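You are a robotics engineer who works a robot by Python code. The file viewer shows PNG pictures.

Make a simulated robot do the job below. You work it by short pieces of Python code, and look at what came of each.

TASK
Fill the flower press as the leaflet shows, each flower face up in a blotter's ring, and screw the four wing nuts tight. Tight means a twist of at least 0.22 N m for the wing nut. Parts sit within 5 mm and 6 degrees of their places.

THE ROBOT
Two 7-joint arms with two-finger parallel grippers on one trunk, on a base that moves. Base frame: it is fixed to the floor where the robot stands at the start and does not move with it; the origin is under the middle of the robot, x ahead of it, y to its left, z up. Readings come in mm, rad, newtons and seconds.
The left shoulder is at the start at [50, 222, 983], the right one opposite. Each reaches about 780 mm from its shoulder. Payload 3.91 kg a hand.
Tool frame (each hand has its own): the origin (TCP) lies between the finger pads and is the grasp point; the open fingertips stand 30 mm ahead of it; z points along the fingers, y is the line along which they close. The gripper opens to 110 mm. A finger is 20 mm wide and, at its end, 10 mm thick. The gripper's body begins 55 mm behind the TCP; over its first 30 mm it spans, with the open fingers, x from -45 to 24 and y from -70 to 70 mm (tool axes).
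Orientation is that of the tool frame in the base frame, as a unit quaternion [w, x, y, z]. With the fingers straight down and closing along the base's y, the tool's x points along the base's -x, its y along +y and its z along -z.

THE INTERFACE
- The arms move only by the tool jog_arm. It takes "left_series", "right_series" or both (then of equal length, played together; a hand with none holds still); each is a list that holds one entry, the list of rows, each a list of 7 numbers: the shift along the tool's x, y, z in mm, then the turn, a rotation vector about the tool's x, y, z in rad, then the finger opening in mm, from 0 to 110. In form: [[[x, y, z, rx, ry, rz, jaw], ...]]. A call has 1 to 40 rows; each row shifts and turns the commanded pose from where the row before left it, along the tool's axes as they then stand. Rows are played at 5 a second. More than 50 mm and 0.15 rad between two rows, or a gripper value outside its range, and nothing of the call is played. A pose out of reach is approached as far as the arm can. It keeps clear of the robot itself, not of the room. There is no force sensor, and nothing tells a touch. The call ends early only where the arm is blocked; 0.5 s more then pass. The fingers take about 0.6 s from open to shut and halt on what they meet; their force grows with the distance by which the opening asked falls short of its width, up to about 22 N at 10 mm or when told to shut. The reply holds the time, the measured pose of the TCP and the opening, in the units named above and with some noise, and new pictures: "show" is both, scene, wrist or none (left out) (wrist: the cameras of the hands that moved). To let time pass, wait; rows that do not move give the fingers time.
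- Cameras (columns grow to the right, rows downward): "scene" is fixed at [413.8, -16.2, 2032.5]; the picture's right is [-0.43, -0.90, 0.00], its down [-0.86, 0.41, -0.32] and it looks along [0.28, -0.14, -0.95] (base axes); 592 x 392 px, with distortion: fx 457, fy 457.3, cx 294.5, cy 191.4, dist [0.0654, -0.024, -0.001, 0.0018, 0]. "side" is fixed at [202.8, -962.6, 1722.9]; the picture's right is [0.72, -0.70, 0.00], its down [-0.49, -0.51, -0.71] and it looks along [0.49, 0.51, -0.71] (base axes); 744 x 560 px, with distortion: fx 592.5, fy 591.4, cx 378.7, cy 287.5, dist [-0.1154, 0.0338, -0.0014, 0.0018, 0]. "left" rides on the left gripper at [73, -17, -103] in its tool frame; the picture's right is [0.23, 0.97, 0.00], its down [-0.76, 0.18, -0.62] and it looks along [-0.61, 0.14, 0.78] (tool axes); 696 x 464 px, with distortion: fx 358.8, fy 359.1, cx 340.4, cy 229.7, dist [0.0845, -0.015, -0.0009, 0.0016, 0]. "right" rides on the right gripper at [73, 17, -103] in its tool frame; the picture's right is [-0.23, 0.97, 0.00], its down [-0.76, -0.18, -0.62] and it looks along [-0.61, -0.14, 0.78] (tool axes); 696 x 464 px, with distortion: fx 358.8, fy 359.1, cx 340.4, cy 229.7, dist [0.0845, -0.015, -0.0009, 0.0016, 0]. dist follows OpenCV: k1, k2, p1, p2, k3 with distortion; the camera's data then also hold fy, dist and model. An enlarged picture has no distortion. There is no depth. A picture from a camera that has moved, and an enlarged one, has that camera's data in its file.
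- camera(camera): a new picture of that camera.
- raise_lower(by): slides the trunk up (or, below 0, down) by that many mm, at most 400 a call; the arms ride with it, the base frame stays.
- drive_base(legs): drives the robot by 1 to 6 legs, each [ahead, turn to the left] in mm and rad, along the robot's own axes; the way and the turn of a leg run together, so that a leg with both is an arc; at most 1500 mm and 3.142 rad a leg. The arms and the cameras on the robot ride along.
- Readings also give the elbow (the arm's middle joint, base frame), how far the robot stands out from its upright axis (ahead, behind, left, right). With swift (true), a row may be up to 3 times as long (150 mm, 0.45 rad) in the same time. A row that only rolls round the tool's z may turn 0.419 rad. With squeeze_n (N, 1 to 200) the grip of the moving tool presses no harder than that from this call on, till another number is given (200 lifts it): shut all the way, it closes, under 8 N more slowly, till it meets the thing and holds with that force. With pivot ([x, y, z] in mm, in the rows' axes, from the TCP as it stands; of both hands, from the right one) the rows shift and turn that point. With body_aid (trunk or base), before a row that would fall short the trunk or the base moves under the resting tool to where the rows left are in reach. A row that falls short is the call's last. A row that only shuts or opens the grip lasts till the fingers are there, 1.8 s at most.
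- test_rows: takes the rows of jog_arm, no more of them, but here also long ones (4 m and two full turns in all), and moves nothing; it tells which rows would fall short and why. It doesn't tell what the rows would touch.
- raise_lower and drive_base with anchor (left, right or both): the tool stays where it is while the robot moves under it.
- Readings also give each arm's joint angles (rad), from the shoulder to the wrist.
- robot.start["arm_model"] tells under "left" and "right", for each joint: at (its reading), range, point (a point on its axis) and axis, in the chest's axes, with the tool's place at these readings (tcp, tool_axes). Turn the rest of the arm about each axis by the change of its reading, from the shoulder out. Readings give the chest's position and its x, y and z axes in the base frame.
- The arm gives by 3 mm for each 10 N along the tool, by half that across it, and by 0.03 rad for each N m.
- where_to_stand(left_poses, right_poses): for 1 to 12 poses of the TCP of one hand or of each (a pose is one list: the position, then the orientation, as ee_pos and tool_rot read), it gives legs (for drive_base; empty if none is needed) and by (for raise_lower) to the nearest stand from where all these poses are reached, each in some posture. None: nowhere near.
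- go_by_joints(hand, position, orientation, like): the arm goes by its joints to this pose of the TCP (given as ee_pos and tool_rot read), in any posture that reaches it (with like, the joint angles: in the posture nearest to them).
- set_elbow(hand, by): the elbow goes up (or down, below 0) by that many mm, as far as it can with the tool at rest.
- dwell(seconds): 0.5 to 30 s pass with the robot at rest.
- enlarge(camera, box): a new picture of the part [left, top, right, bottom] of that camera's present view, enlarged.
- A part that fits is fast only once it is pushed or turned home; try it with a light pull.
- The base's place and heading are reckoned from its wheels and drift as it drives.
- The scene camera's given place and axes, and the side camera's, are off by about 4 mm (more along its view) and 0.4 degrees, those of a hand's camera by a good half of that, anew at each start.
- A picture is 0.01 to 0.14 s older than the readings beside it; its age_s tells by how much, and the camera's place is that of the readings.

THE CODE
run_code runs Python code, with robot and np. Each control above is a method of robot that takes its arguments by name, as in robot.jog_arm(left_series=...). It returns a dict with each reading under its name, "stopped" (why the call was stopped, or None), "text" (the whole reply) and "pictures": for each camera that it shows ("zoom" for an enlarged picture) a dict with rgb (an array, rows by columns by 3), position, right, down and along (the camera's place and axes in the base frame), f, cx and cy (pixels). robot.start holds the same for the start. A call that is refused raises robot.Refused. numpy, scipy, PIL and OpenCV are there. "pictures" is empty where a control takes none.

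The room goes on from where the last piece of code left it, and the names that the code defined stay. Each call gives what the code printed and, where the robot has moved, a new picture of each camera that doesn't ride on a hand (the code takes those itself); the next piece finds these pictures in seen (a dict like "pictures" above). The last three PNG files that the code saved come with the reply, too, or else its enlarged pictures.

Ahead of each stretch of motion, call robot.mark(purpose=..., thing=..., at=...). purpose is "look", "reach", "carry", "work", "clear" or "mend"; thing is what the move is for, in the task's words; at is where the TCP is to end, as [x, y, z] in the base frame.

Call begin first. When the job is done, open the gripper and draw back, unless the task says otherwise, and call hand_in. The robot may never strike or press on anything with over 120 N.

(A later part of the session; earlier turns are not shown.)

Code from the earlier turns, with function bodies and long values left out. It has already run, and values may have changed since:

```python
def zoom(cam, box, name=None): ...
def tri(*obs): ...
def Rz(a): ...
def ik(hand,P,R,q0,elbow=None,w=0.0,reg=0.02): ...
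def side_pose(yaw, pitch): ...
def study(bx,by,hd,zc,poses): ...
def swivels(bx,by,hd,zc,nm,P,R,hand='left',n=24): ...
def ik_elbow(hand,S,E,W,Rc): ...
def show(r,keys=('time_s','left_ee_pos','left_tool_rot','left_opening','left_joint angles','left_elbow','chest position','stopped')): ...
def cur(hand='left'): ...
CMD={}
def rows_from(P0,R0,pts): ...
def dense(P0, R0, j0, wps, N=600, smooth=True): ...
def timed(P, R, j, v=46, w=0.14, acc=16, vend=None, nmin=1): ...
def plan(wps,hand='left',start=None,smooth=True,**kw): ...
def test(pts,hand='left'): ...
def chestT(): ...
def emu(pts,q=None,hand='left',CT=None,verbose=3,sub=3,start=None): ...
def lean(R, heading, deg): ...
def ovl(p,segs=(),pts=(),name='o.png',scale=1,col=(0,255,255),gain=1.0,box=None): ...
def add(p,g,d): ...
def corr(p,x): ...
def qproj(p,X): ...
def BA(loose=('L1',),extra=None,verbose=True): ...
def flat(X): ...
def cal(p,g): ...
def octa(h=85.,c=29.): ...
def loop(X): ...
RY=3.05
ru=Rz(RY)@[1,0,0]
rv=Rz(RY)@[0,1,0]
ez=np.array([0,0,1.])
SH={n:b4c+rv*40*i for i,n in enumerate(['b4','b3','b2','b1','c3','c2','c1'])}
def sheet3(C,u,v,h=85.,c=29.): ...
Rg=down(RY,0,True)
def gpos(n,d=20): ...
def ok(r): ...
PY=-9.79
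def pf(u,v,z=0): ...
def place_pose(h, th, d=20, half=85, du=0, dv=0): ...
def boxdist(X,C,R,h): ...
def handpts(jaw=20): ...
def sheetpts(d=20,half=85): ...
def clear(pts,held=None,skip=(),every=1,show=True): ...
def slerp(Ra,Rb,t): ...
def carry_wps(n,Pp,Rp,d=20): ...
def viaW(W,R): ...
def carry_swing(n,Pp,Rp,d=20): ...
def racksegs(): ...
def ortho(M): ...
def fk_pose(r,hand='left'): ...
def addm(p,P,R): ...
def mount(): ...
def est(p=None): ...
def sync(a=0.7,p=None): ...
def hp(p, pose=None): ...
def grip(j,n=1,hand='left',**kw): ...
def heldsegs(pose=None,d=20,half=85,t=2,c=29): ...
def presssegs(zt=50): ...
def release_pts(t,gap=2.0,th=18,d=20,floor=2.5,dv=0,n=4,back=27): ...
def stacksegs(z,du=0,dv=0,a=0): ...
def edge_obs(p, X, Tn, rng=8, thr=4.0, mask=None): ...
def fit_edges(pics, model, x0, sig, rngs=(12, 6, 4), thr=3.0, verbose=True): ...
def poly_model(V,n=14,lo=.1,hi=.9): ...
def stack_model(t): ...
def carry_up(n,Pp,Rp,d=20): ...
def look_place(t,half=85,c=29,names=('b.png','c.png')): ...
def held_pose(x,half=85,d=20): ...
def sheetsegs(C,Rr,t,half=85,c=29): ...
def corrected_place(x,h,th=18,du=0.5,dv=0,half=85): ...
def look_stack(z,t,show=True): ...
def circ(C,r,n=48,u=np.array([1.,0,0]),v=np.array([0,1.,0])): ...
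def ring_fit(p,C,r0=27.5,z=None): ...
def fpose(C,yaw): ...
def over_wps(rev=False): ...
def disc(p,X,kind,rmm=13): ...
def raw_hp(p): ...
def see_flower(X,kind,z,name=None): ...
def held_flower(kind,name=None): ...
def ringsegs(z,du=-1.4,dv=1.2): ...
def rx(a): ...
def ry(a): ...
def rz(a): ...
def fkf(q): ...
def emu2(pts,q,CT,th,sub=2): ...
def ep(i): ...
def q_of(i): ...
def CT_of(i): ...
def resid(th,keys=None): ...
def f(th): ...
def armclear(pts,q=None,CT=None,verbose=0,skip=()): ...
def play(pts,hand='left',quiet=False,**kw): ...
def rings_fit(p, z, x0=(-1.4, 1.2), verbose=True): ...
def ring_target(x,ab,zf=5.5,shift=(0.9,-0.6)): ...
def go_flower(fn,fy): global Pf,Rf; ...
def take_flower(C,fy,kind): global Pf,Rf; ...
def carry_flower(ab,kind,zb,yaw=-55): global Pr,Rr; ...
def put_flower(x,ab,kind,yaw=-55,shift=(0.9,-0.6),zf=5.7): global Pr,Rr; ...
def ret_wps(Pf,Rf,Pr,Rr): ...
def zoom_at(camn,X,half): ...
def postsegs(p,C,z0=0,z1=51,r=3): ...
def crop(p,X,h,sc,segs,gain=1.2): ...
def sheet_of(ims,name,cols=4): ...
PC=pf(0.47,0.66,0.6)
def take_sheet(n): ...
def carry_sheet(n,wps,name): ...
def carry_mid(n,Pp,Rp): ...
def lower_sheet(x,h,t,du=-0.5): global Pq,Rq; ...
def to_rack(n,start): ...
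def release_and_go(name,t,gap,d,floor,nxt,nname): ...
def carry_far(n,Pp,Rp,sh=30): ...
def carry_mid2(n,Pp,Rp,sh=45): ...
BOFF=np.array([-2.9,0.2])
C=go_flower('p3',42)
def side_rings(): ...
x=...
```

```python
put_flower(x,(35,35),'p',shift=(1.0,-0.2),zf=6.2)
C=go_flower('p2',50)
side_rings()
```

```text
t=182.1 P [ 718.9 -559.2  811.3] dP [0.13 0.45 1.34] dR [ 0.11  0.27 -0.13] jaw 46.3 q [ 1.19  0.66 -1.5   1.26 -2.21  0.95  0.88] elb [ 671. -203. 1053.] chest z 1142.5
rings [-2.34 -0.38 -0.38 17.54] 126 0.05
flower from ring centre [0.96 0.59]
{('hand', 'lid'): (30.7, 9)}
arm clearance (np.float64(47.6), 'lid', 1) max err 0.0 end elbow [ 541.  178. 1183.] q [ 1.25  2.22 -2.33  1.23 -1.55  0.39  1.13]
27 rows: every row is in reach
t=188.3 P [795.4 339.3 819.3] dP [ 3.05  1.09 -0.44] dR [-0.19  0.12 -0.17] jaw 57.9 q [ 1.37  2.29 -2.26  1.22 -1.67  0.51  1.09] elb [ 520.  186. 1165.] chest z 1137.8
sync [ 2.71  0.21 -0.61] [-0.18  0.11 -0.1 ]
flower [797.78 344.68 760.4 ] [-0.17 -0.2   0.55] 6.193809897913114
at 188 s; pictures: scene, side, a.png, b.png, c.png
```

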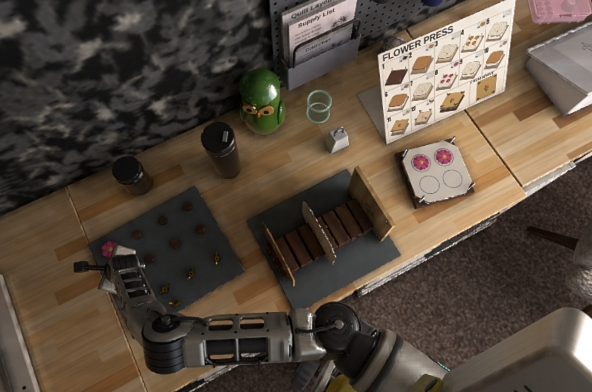

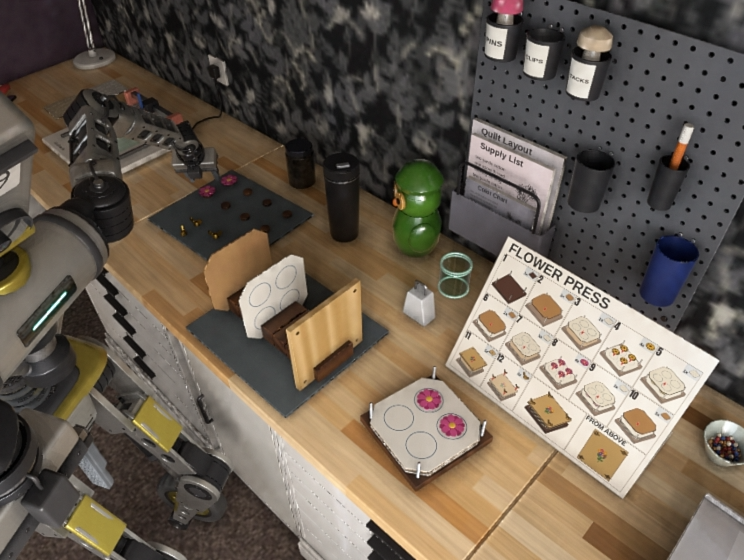

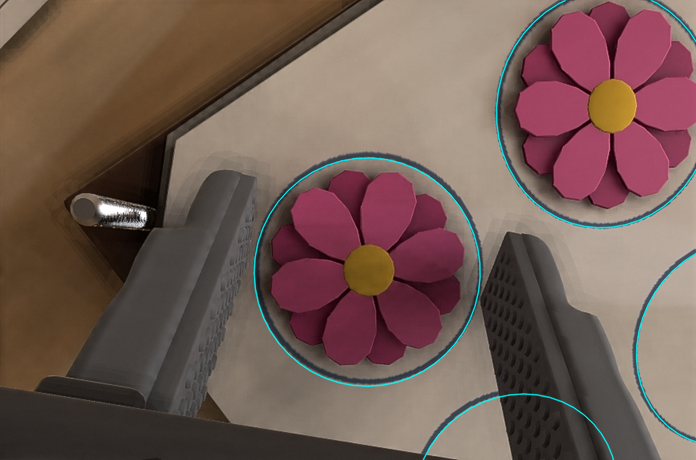

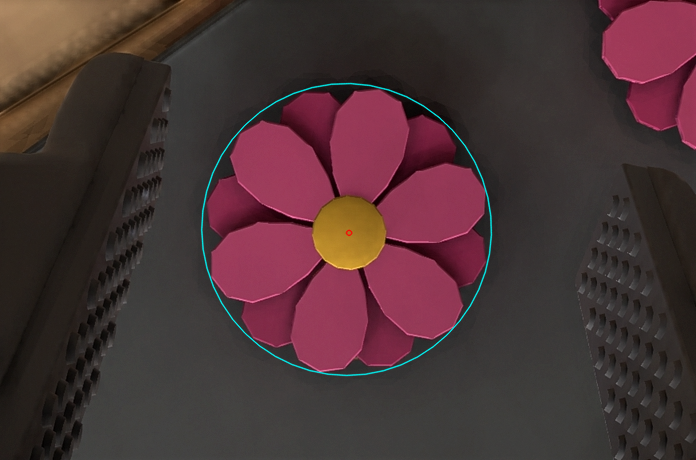

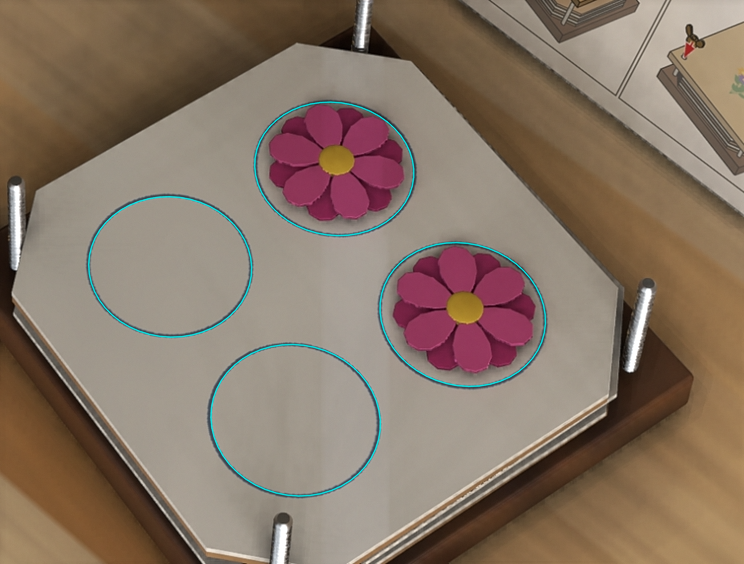

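```python
if take_flower(C,50,'p'): x=carry_flower((-35-1.5,-35),'p',18.5)
```

```text
t=191.2 P [792.3 338.2 784.8] dP [ 0.12  0.19 -0.09] dR [-0.19  0.12 -0.17] jaw 46.5 q [ 1.47  2.25 -2.39  1.16 -1.71  0.45  1.14] elb [ 528.  188. 1142.] chest z 1137.8
held [-4.3  -0.5  28.11] 6.183612465199836
{('hand', 'table'): (30.2, 1)}
arm clearance (np.float64(57.0), 'lid', 32) max err 7.8 end elbow [ 636. -270. 1064.] q [ 1.31  0.42 -1.7   1.17 -2.19  0.97  1.09]
30 rows: every row is in reach
t=197.5 P [ 637.4 -616.4  843.1] dP [-0.96  0.48 -1.09] dR [-0.05 -0.05 -0.14] jaw 46.5 q [ 1.28  0.45 -1.53  1.23 -2.24  1.09  1.03] elb [ 639. -260. 1064.] chest z 1141.1
sync [-0.87  0.19 -1.22] [-0.03 -0.07 -0.09]
held [-4.31 -0.5  28.1 ] 6.166405570116944
rings [-2.02  0.55 -0.49 19.49] 120 0.06
arm clearance (np.float64(48.0), 'lid', 3) max err 0.0 end elbow [ 635. -265. 1049.] q [ 1.23  0.42 -1.57  1.17 -2.27  1.02  1.05]
at 197 s; pictures: scene, side, a.png
```

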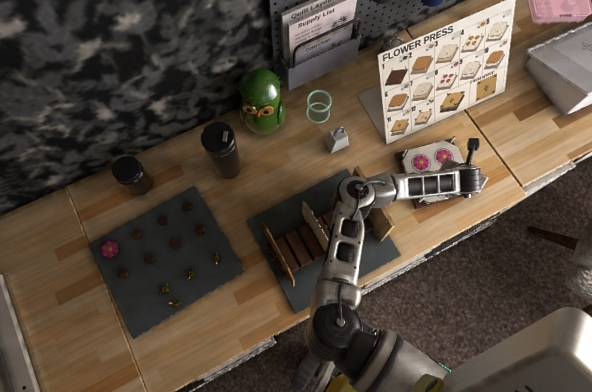

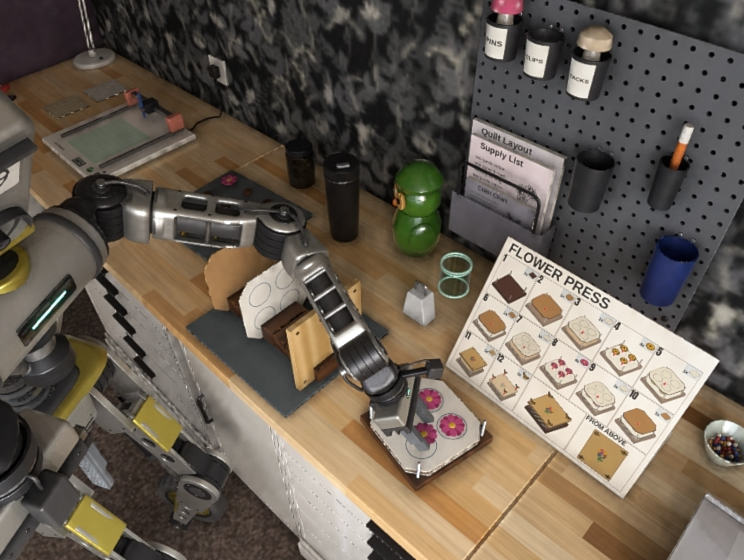

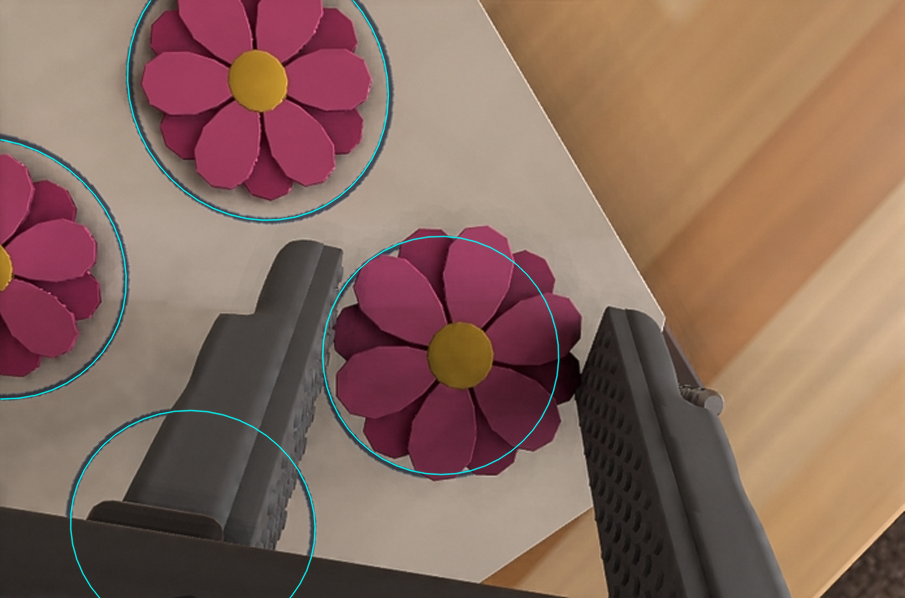

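```python
put_flower(x,(-35,-35),'p',shift=(1.0,-0.4),zf=6.0)
C=go_flower('p1',45)
side_rings()
```

```text
t=198.7 P [ 637.5 -616.6  812.1] dP [ 0.21 -1.17  1.92] dR [ 0.03 -0.06  0.03] jaw 46.5 q [ 1.22  0.42 -1.55  1.18 -2.28  1.03  1.04] elb [ 633. -262. 1045.] chest z 1141.1
rings [-2.14  1.12 -0.4  17.86] 133 0.06
flower from ring centre [ 1.22 -0.73]
{('hand', 'lid'): (30.3, 11)}
arm clearance (np.float64(55.9), 'lid', 1) max err 0.0 end elbow [ 569.  165. 1120.] q [ 1.62  2.11 -2.33  0.83 -1.43  0.59  0.68]
29 rows: every row is in reach
t=205.2 P [866.7 338.5 818.2] dP [-0.12 -1.16 -1.54] dR [0.09 0.04 0.08] jaw 57.8 q [ 1.85  2.22 -2.14  0.84 -1.82  0.77  0.68] elb [ 548.  173. 1083.] chest z 1141.0
sync [ 0.14 -1.37 -1.45] [ 0.09  0.11 -0.  ]
flower [873.   347.17 760.4 ] [0.02 1.35 0.55] 6.2021404587459
at 205 s; pictures: scene, side, a.png, b.png, c.png
```

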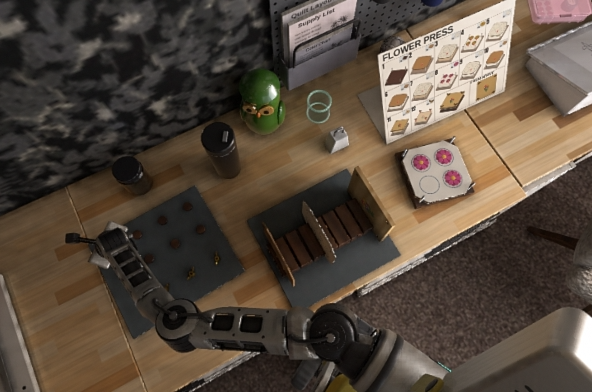

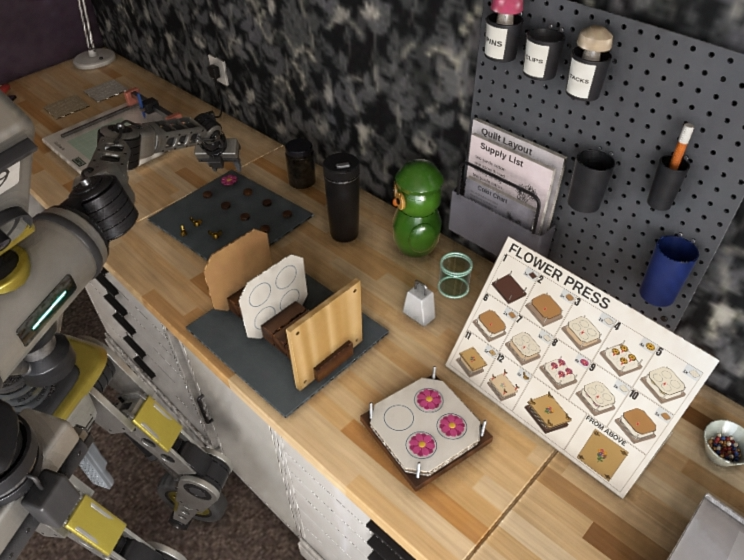

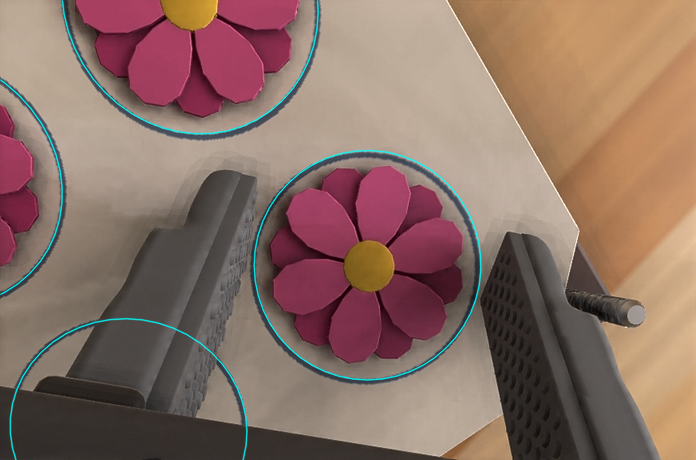

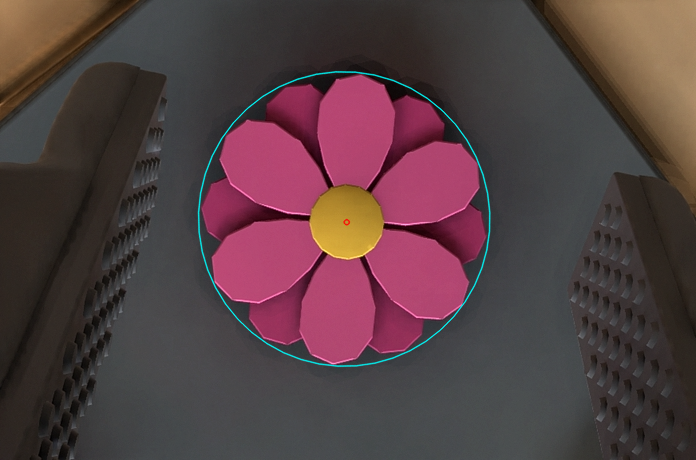

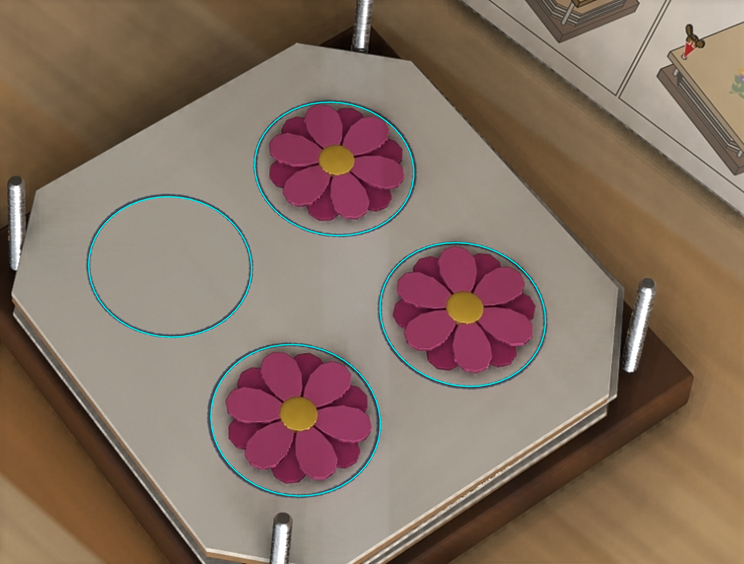

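```python
if take_flower(C,45,'p'): x=carry_flower((-35-1.5,35),'p',18.5)
```

```text
t=207.4 P [868.1 342.3 784.7] dP [ 1.27  1.29 -0.19] dR [0.09 0.04 0.08] jaw 46.4 q [ 2.    2.19 -2.26  0.71 -1.81  0.71  0.61] elb [ 558.  160. 1057.] chest z 1141.0
held [-6.06 -0.63 27.09] 6.117641515656462
{('hand', 'table'): (29.6, 1)}
arm clearance (np.float64(42.9), 'lid', 33) max err 0.0 end elbow [ 676. -216. 1085.] q [ 1.36  0.65 -1.82  1.5  -2.26  0.95  1.26]
31 rows: every row is in reach
t=213.9 P [ 649.5 -547.3  844.3] dP [-0.76  0.6   0.11] dR [-0.02  0.37  0.09] jaw 46.3 q [ 1.29  0.69 -1.61  1.56 -2.27  1.09  1.15] elb [ 678. -203. 1077.] chest z 1143.1
sync [-1.06  0.5   0.23] [-0.01  0.35  0.03]
held [-5.99 -0.64 27.13] 6.125088200399547
rings [-1.77  0.4  -0.38 18.28] 129 0.05
arm clearance (np.float64(36.0), 'lid', 3) max err 0.0 end elbow [ 673. -206. 1063.] q [ 1.25  0.66 -1.65  1.49 -2.32  1.02  1.18]
at 214 s; pictures: scene, side, a.png
```

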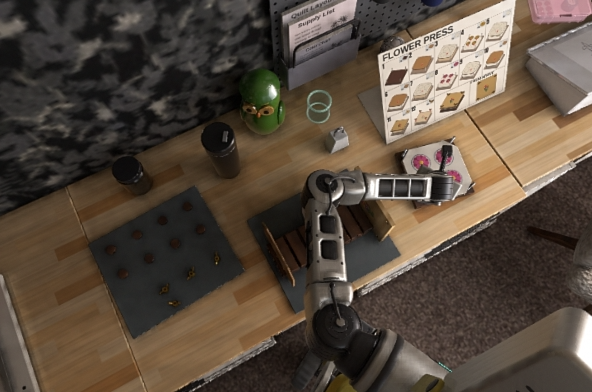

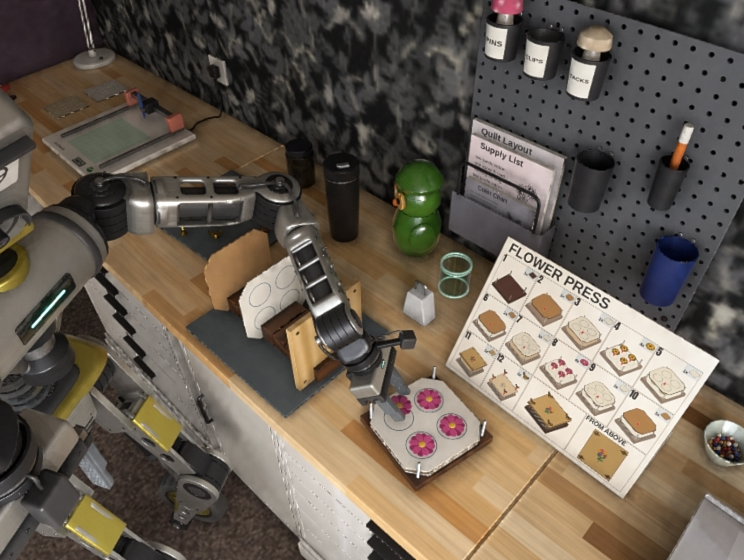

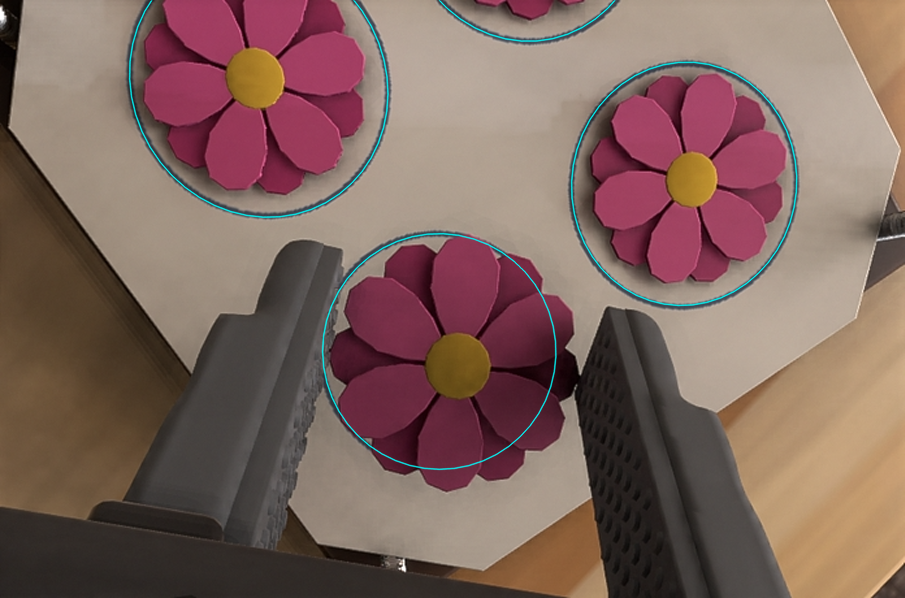

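```python
put_flower(x,(-35,35),'p',shift=(1.0,-0.2),zf=6.0)
P,R=CMD['left']
robot.mark(purpose='reach',thing='fourth blotter',at=[float(v) for v in gpos('b1')])
pa=plan([(P+ez*45,R,55),(P+ez*130+np.array([0,20,0]),slerp(R,Rg,.2)),(np.array([660,-390,998]),slerp(R,Rg,.6),24),(gpos('b1')+ez*60-rv*25,slerp(R,Rg,0.97)),(gpos('b1')+ez*36,Rg,20)])
clear(pa); o=armclear(pa); r=test(pa)
if ok(r):
    play(pa,squeeze_n=200); sync(0.8); La=hp(zoom('left',[220,20,460,290])); ovl(La,racksegs(),name='b.png',scale=1.3,gain=1.2)
Sz=cal(zoom('side',[355,355,505,485]),'side'); Cz=cal(zoom('scene',[388,128,488,213]),'scene'); ovl(Sz,ringsegs(17.6,*BOFF),name='c.png',scale=1.3)
for ab in ((35,-35),(35,35),(-35,-35),(-35,35)):
    X=pf(*ab,21); X3,e=tri((Sz,disc(Sz,X,'p')[0]),(Cz,disc(Cz,X,'p')[0])); print(ab,Rz(-PY)@(X3-PC)-[*ab,0],np.round(e[0],2))
```

```text
t=215.0 P [ 652.3 -548.   810.4] dP [1.36 0.27 1.43] dR [-0.24 -0.04  0.09] jaw 46.3 q [ 1.23  0.66 -1.63  1.49 -2.33  1.03  1.17] elb [ 671. -202. 1058.] chest z 1143.1
few ring points 13
{('hand', 'b1'): (17.9, 13), ('hand', 'lid'): (38.6, 8)}
arm clearance (np.float64(46.4), 'lid', 1) max err 0.0 end elbow [ 644.   98. 1167.] q [ 1.22  1.8  -1.22  2.36 -1.51  1.52  1.67]
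13 rows: every row is in reach
t=218.7 P [ 651.4 -188.6  964. ] dP [0.68 1.17 1.3 ] dR [ 0.01 -0.34  0.04] jaw 19.7 q [ 1.42  1.8  -1.37  2.37 -1.52  1.58  1.67] elb [ 643.  100. 1150.] chest z 1137.4
sync [0.51 1.07 1.41] [-0.01 -0.39  0.14]
(35, -35) [-1.85  0.24 20.45] 0.42
(35, 35) [-1.42  0.75 20.61] 0.38
(-35, -35) [-1.77 -0.18 20.46] 0.42
(-35, 35) [-0.5   0.2  20.68] 0.39
at 219 s; pictures: scene, side, a.png, b.png, c.png
```

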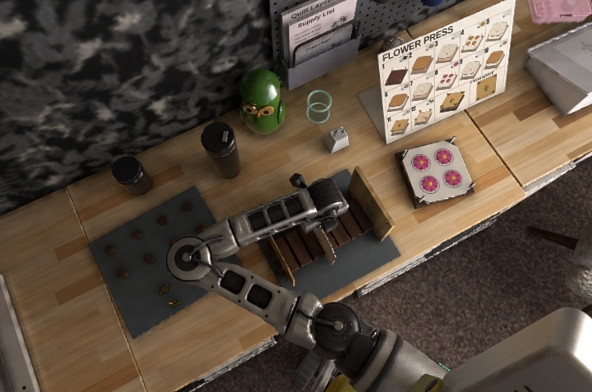

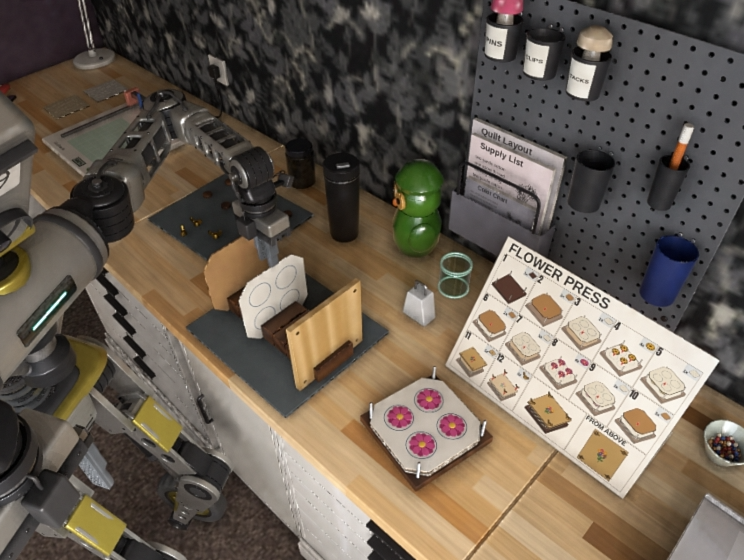

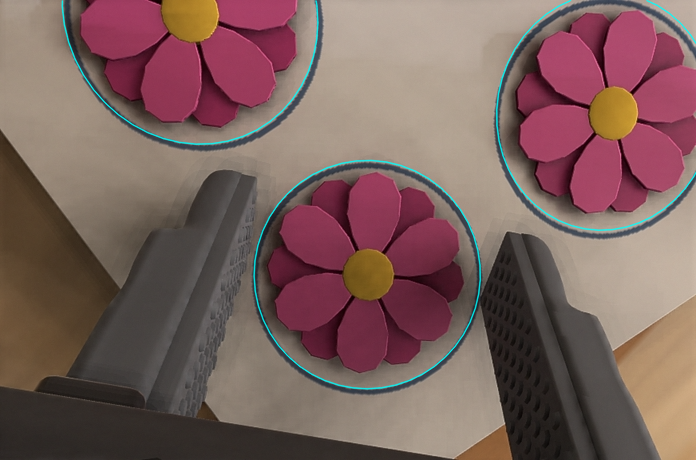

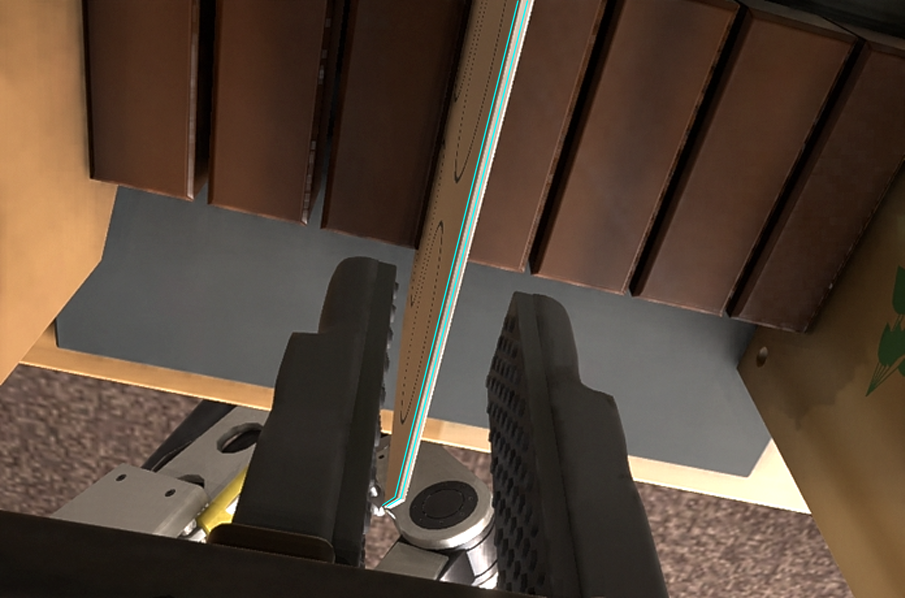

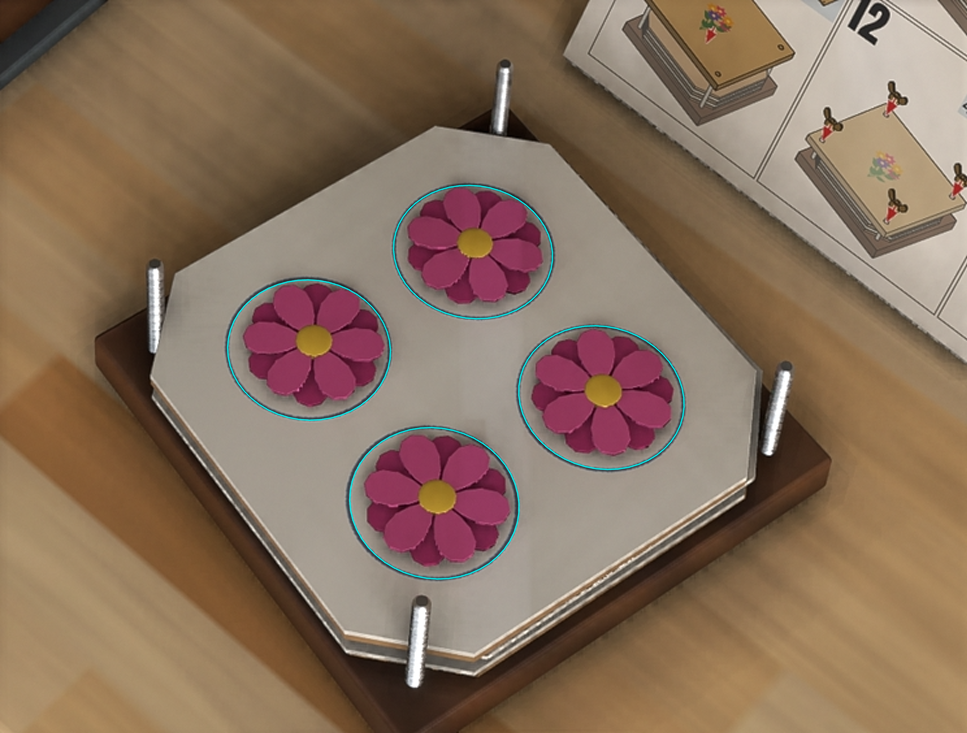

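```python
SH['b1']=SH['b1']-rv*0.7
Pp,Rp=place_pose(17.6+0.75+1.5,18,du=-1.2)
w=lambda: carry_mid2('b1',Pp,Rp,sh=70)
p2=plan([(gpos('b1'),Rg,20)]); p3=plan(w(),start=p2[-1]); p4=plan([(Pp,Rp)],start=p3[-1])
b=clear(p3,sheetpts(),skip=('b1',)); o=armclear(p2+p3+p4); r=test(p2+p3+p4)
if ok(r) and b[('held','lid')][0]>25:
    o_=take_sheet('b1')
    if 0.3<o_<3 and carry_sheet('b1',w(),'fourth blotter'):
        x=look_place(1.5)
        if np.abs(x[:3]).max()<4 and abs(x[3])<3: F,d=lower_sheet(x,17.6+0.75+1.0,1.5,du=-1.2)
```

```text
{('held', 'table'): (22.9, 1)}
arm clearance (np.float64(90.2), 'lid', 29) max err 20.5 end elbow [ 525. -358. 1081.] q [ 1.42 -0.08 -2.34  1.08 -2.37  1.65  0.82]
29 rows: every row is in reach
t=219.7 P [ 648.5 -192.1  925.5] dP [-2.25 -1.63 -1.2 ] dR [0.11 0.12 0.16] jaw 19.7 q [ 1.33  1.77 -1.46  2.35 -1.62  1.46  1.69] elb [ 646.   95. 1148.] chest z 1137.4
t=220.5 P [ 649.8 -191.8  926. ] dP [-0.95 -1.33 -0.7 ] dR [0.23 0.12 0.16] jaw 1.1 q [ 1.33  1.78 -1.45  2.35 -1.62  1.46  1.69] elb [ 647.   97. 1151.] chest z 1137.4
{('held', 'table'): (22.9, 1)}
arm clearance (np.float64(90.1), 'lid', 26) max err 20.9 end elbow [ 526. -358. 1081.] q [ 1.42 -0.08 -2.34  1.08 -2.37  1.65  0.82]
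24 rows: every row is in reach
t=225.5 P [ 597.6 -581.8  893.8] dP [-1.56 -0.93  0.13] dR [0.15 0.07 0.06] jaw 1.1 q [ 1.55 -0.01 -2.25  1.24 -2.36  1.74  0.77] elb [ 547. -354. 1120.] chest z 1140.2
sync [-1.6  -1.2   0.05] [0.05 0.05 0.14]
fit [-1.69  0.84 -1.46 -0.02  0.31  0.33] n [106, 109] med 0.54
t=226.8 P [ 600.4 -581.8  834.4] dP [-0.36  0.22 -0.47] dR [0.17 0.01 0.01] jaw 1.1 q [ 1.4  -0.06 -2.3   1.07 -2.41  1.66  0.8 ] elb [ 529. -355. 1079.] chest z 1140.2
fit [-2.    1.68 -0.94 -0.08  0.22  0.48] n [108, 109] med 0.5
far edge [83.52  0.76 19.96] yaw -0.0637258848203146 overlap 21.60957532515482
at 227 s; pictures: scene, side, b.png, c.png
```

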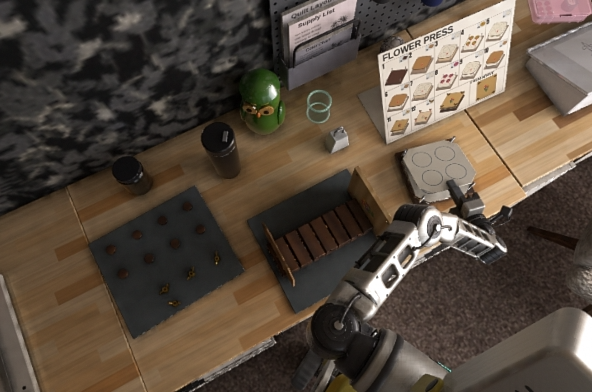

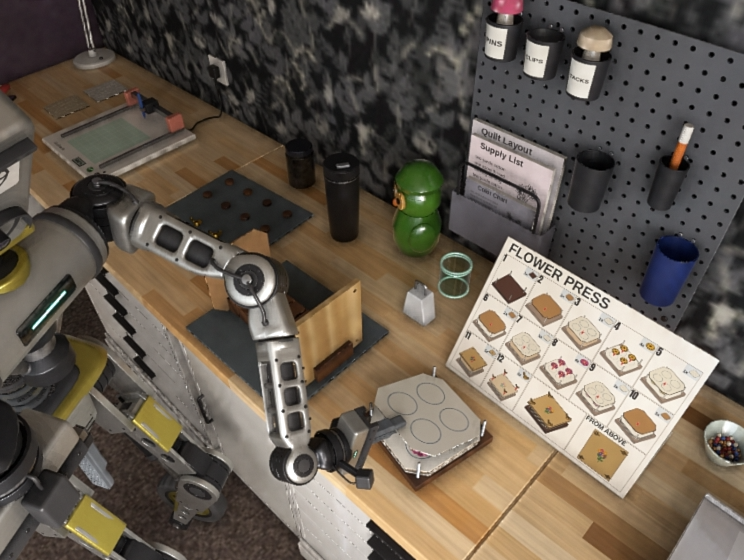

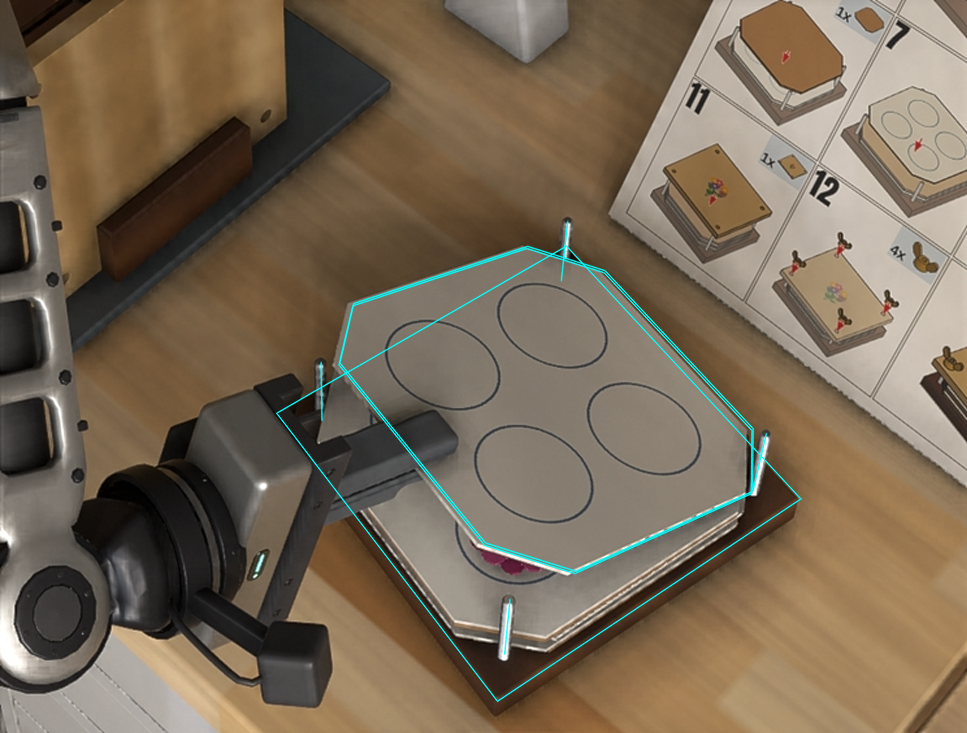

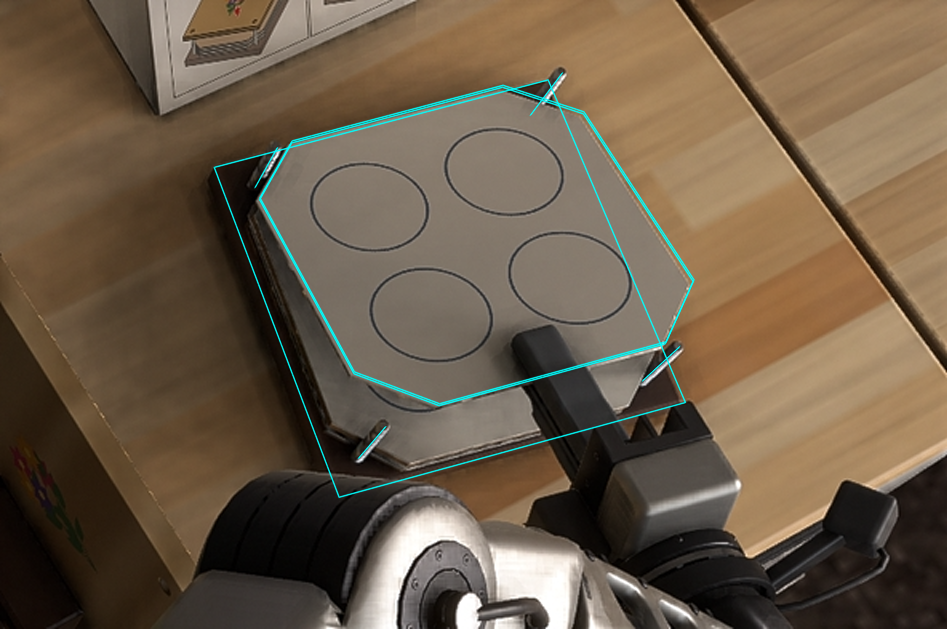

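```python
La=release_and_go('fourth blotter',1.5,1.6,21,4.5,'c1','third cardboard')
xb,Sb2,Cb2=look_stack(23.5,1.5)
```

```text
{('hand', 'c1'): (18.4, 22), ('hand', 'lid'): (41.5, 15)}
arm clearance (np.float64(80.1), 'lid', 6) max err 0.0 end elbow [ 524.  185. 1091.] q [ 1.83  2.31 -1.64  2.46 -1.58  1.79  1.25]
30 rows: every row is in reach
t=229.0 P [ 577.3 -577.1  835.3] dP [ 1.33  0.65 -0.57] dR [0.17 0.01 0.01] jaw 72.2 q [ 1.4  -0.09 -2.29  1.1  -2.4   1.71  0.82] elb [ 520. -360. 1076.] chest z 1140.1
t=234.0 P [644.5 -68.2 962.6] dP [ 0.17  1.74 -0.1 ] dR [-0.    0.11 -0.3 ] jaw 22.3 q [ 1.75  2.31 -1.6   2.46 -1.57  1.73  1.24] elb [ 523.  186. 1107.] chest z 1139.9
sync [ 0.92  1.24 -0.46] [ 0.04 -0.   -0.26]
fit [-3.04  0.02  0.29 23.44] n [106, 110] med 0.51
at 234 s; pictures: scene, side, a.png, b.png, c.png
```

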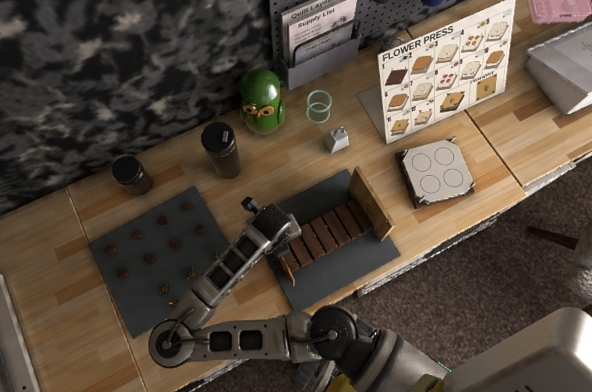

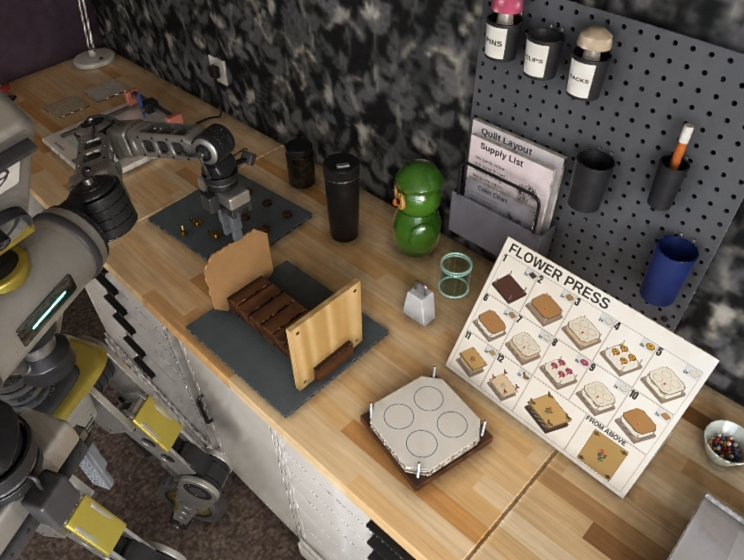

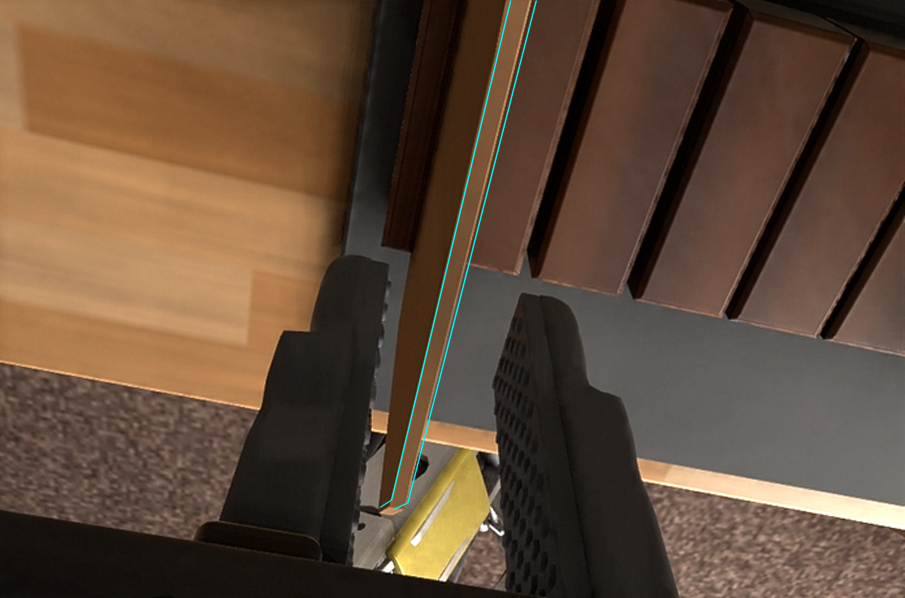

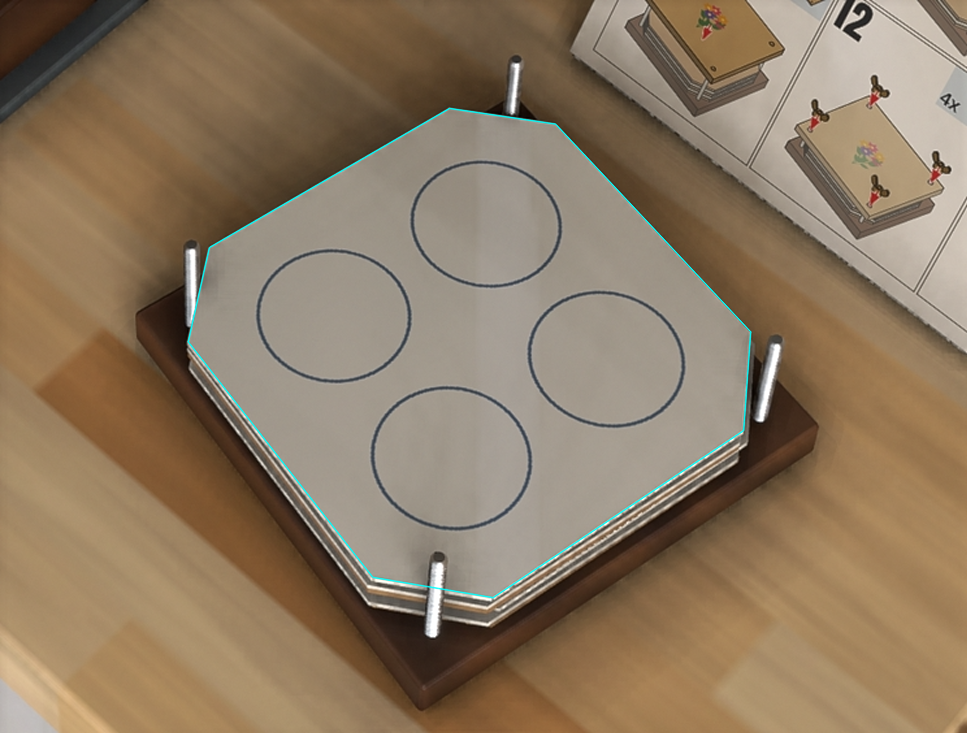

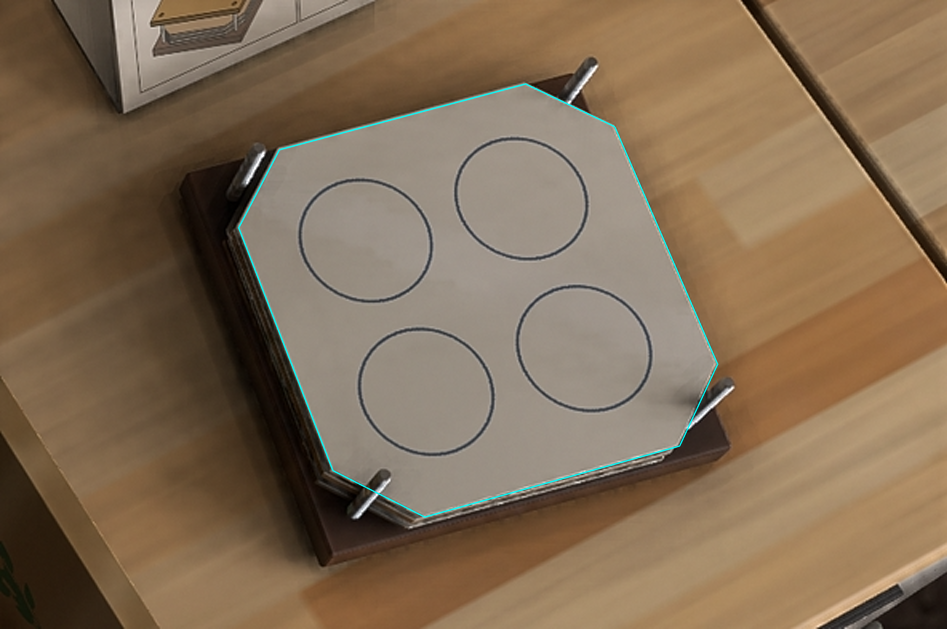

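```python
SH['c1']=SH['c1']+rv*0.4-ru*0.7
Pp,Rp=place_pose(23.4+2+1.5,18,du=-1.0)
def w():
    G=gpos('c1'); W=G+190*ez; R2=lean(Rg,RY,40)
    return [(G+ez*57,Rg),viaW(W+ez*68-rv*55,lean(Rg,RY,14)),viaW(W+ez*88-ru*10-rv*170,R2),viaW((585,-355,1190),slerp(R2,Rp,0.42)),viaW((480,-490,1080),slerp(R2,Rp,0.9)),(Pp+ez*55,Rp)]
p2=plan([(gpos('c1'),Rg,20)]); p3=plan(w(),start=p2[-1]); p4=plan([(Pp,Rp)],start=p3[-1])
b=clear(p3,sheetpts(),skip=('c1',)); o=armclear(p2+p3+p4); r=test(p2+p3+p4)
if ok(r) and b[('held','lid')][0]>25 and b[('held','thermos')][0]>25:
    o_=take_sheet('c1')
    if 2<o_<5 and carry_sheet('c1',w(),'third cardboard'):
        x=look_place(4)
        if np.abs(x[:3]).max()<4 and abs(x[3])<3: F,d=lower_sheet(x,23.4+2+0.8,4,du=-1.0)
```

```text
{('held', 'table'): (22.3, 1)}
arm clearance (np.float64(94.3), 'lid', 30) max err 15.2 end elbow [ 527. -357. 1087.] q [ 1.44 -0.07 -2.34  1.09 -2.36  1.65  0.81]
30 rows: every row is in reach
t=235.1 P [645.6 -71.4 927.4] dP [ 1.99 -1.82  0.7 ] dR [0.11 0.12 0.27] jaw 20.0 q [ 1.72  2.32 -1.74  2.46 -1.68  1.61  1.24] elb [ 518.  189. 1108.] chest z 1139.9
t=235.8 P [645.7 -71.3 927.3] dP [ 2.09 -1.72  0.6 ] dR [-0.    0.11  0.27] jaw 3.3 q [ 1.73  2.32 -1.75  2.46 -1.69  1.62  1.24] elb [ 519.  187. 1106.] chest z 1140.7
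{('held', 'table'): (22.3, 1)}
arm clearance (np.float64(94.8), 'lid', 27) max err 13.5 end elbow [ 527. -359. 1087.] q [ 1.44 -0.07 -2.34  1.1  -2.37  1.66  0.82]
25 rows: every row is in reach
t=241.0 P [ 602.8 -581.7  895.8] dP [ 3.45 -0.8   0.08] dR [-0.35  0.27  0.09] jaw 3.3 q [ 1.58 -0.01 -2.28  1.25 -2.33  1.72  0.78] elb [ 544. -354. 1127.] chest z 1140.3
sync [ 2.82 -0.81  0.76] [-0.37  0.26  0.07]
fit [ 1.4   3.83 -0.32  0.26 -0.84 -0.54] n [108, 111] med 0.44
t=242.2 P [ 596.5 -583.4  840.8] dP [-0.67  0.55  1.17] dR [ 0.12 -0.19 -0.2 ] jaw 3.3 q [ 1.43 -0.08 -2.33  1.07 -2.38  1.66  0.8 ] elb [ 524. -359. 1085.] chest z 1140.3
fit [ 0.78  3.35 -0.69  0.21 -0.78 -0.51] n [101, 94] med 0.45
far edge [83.19 -0.54 25.28] yaw -0.05483698915203661 overlap 19.059461599799647
at 242 s; pictures: scene, side, b.png, c.png
```

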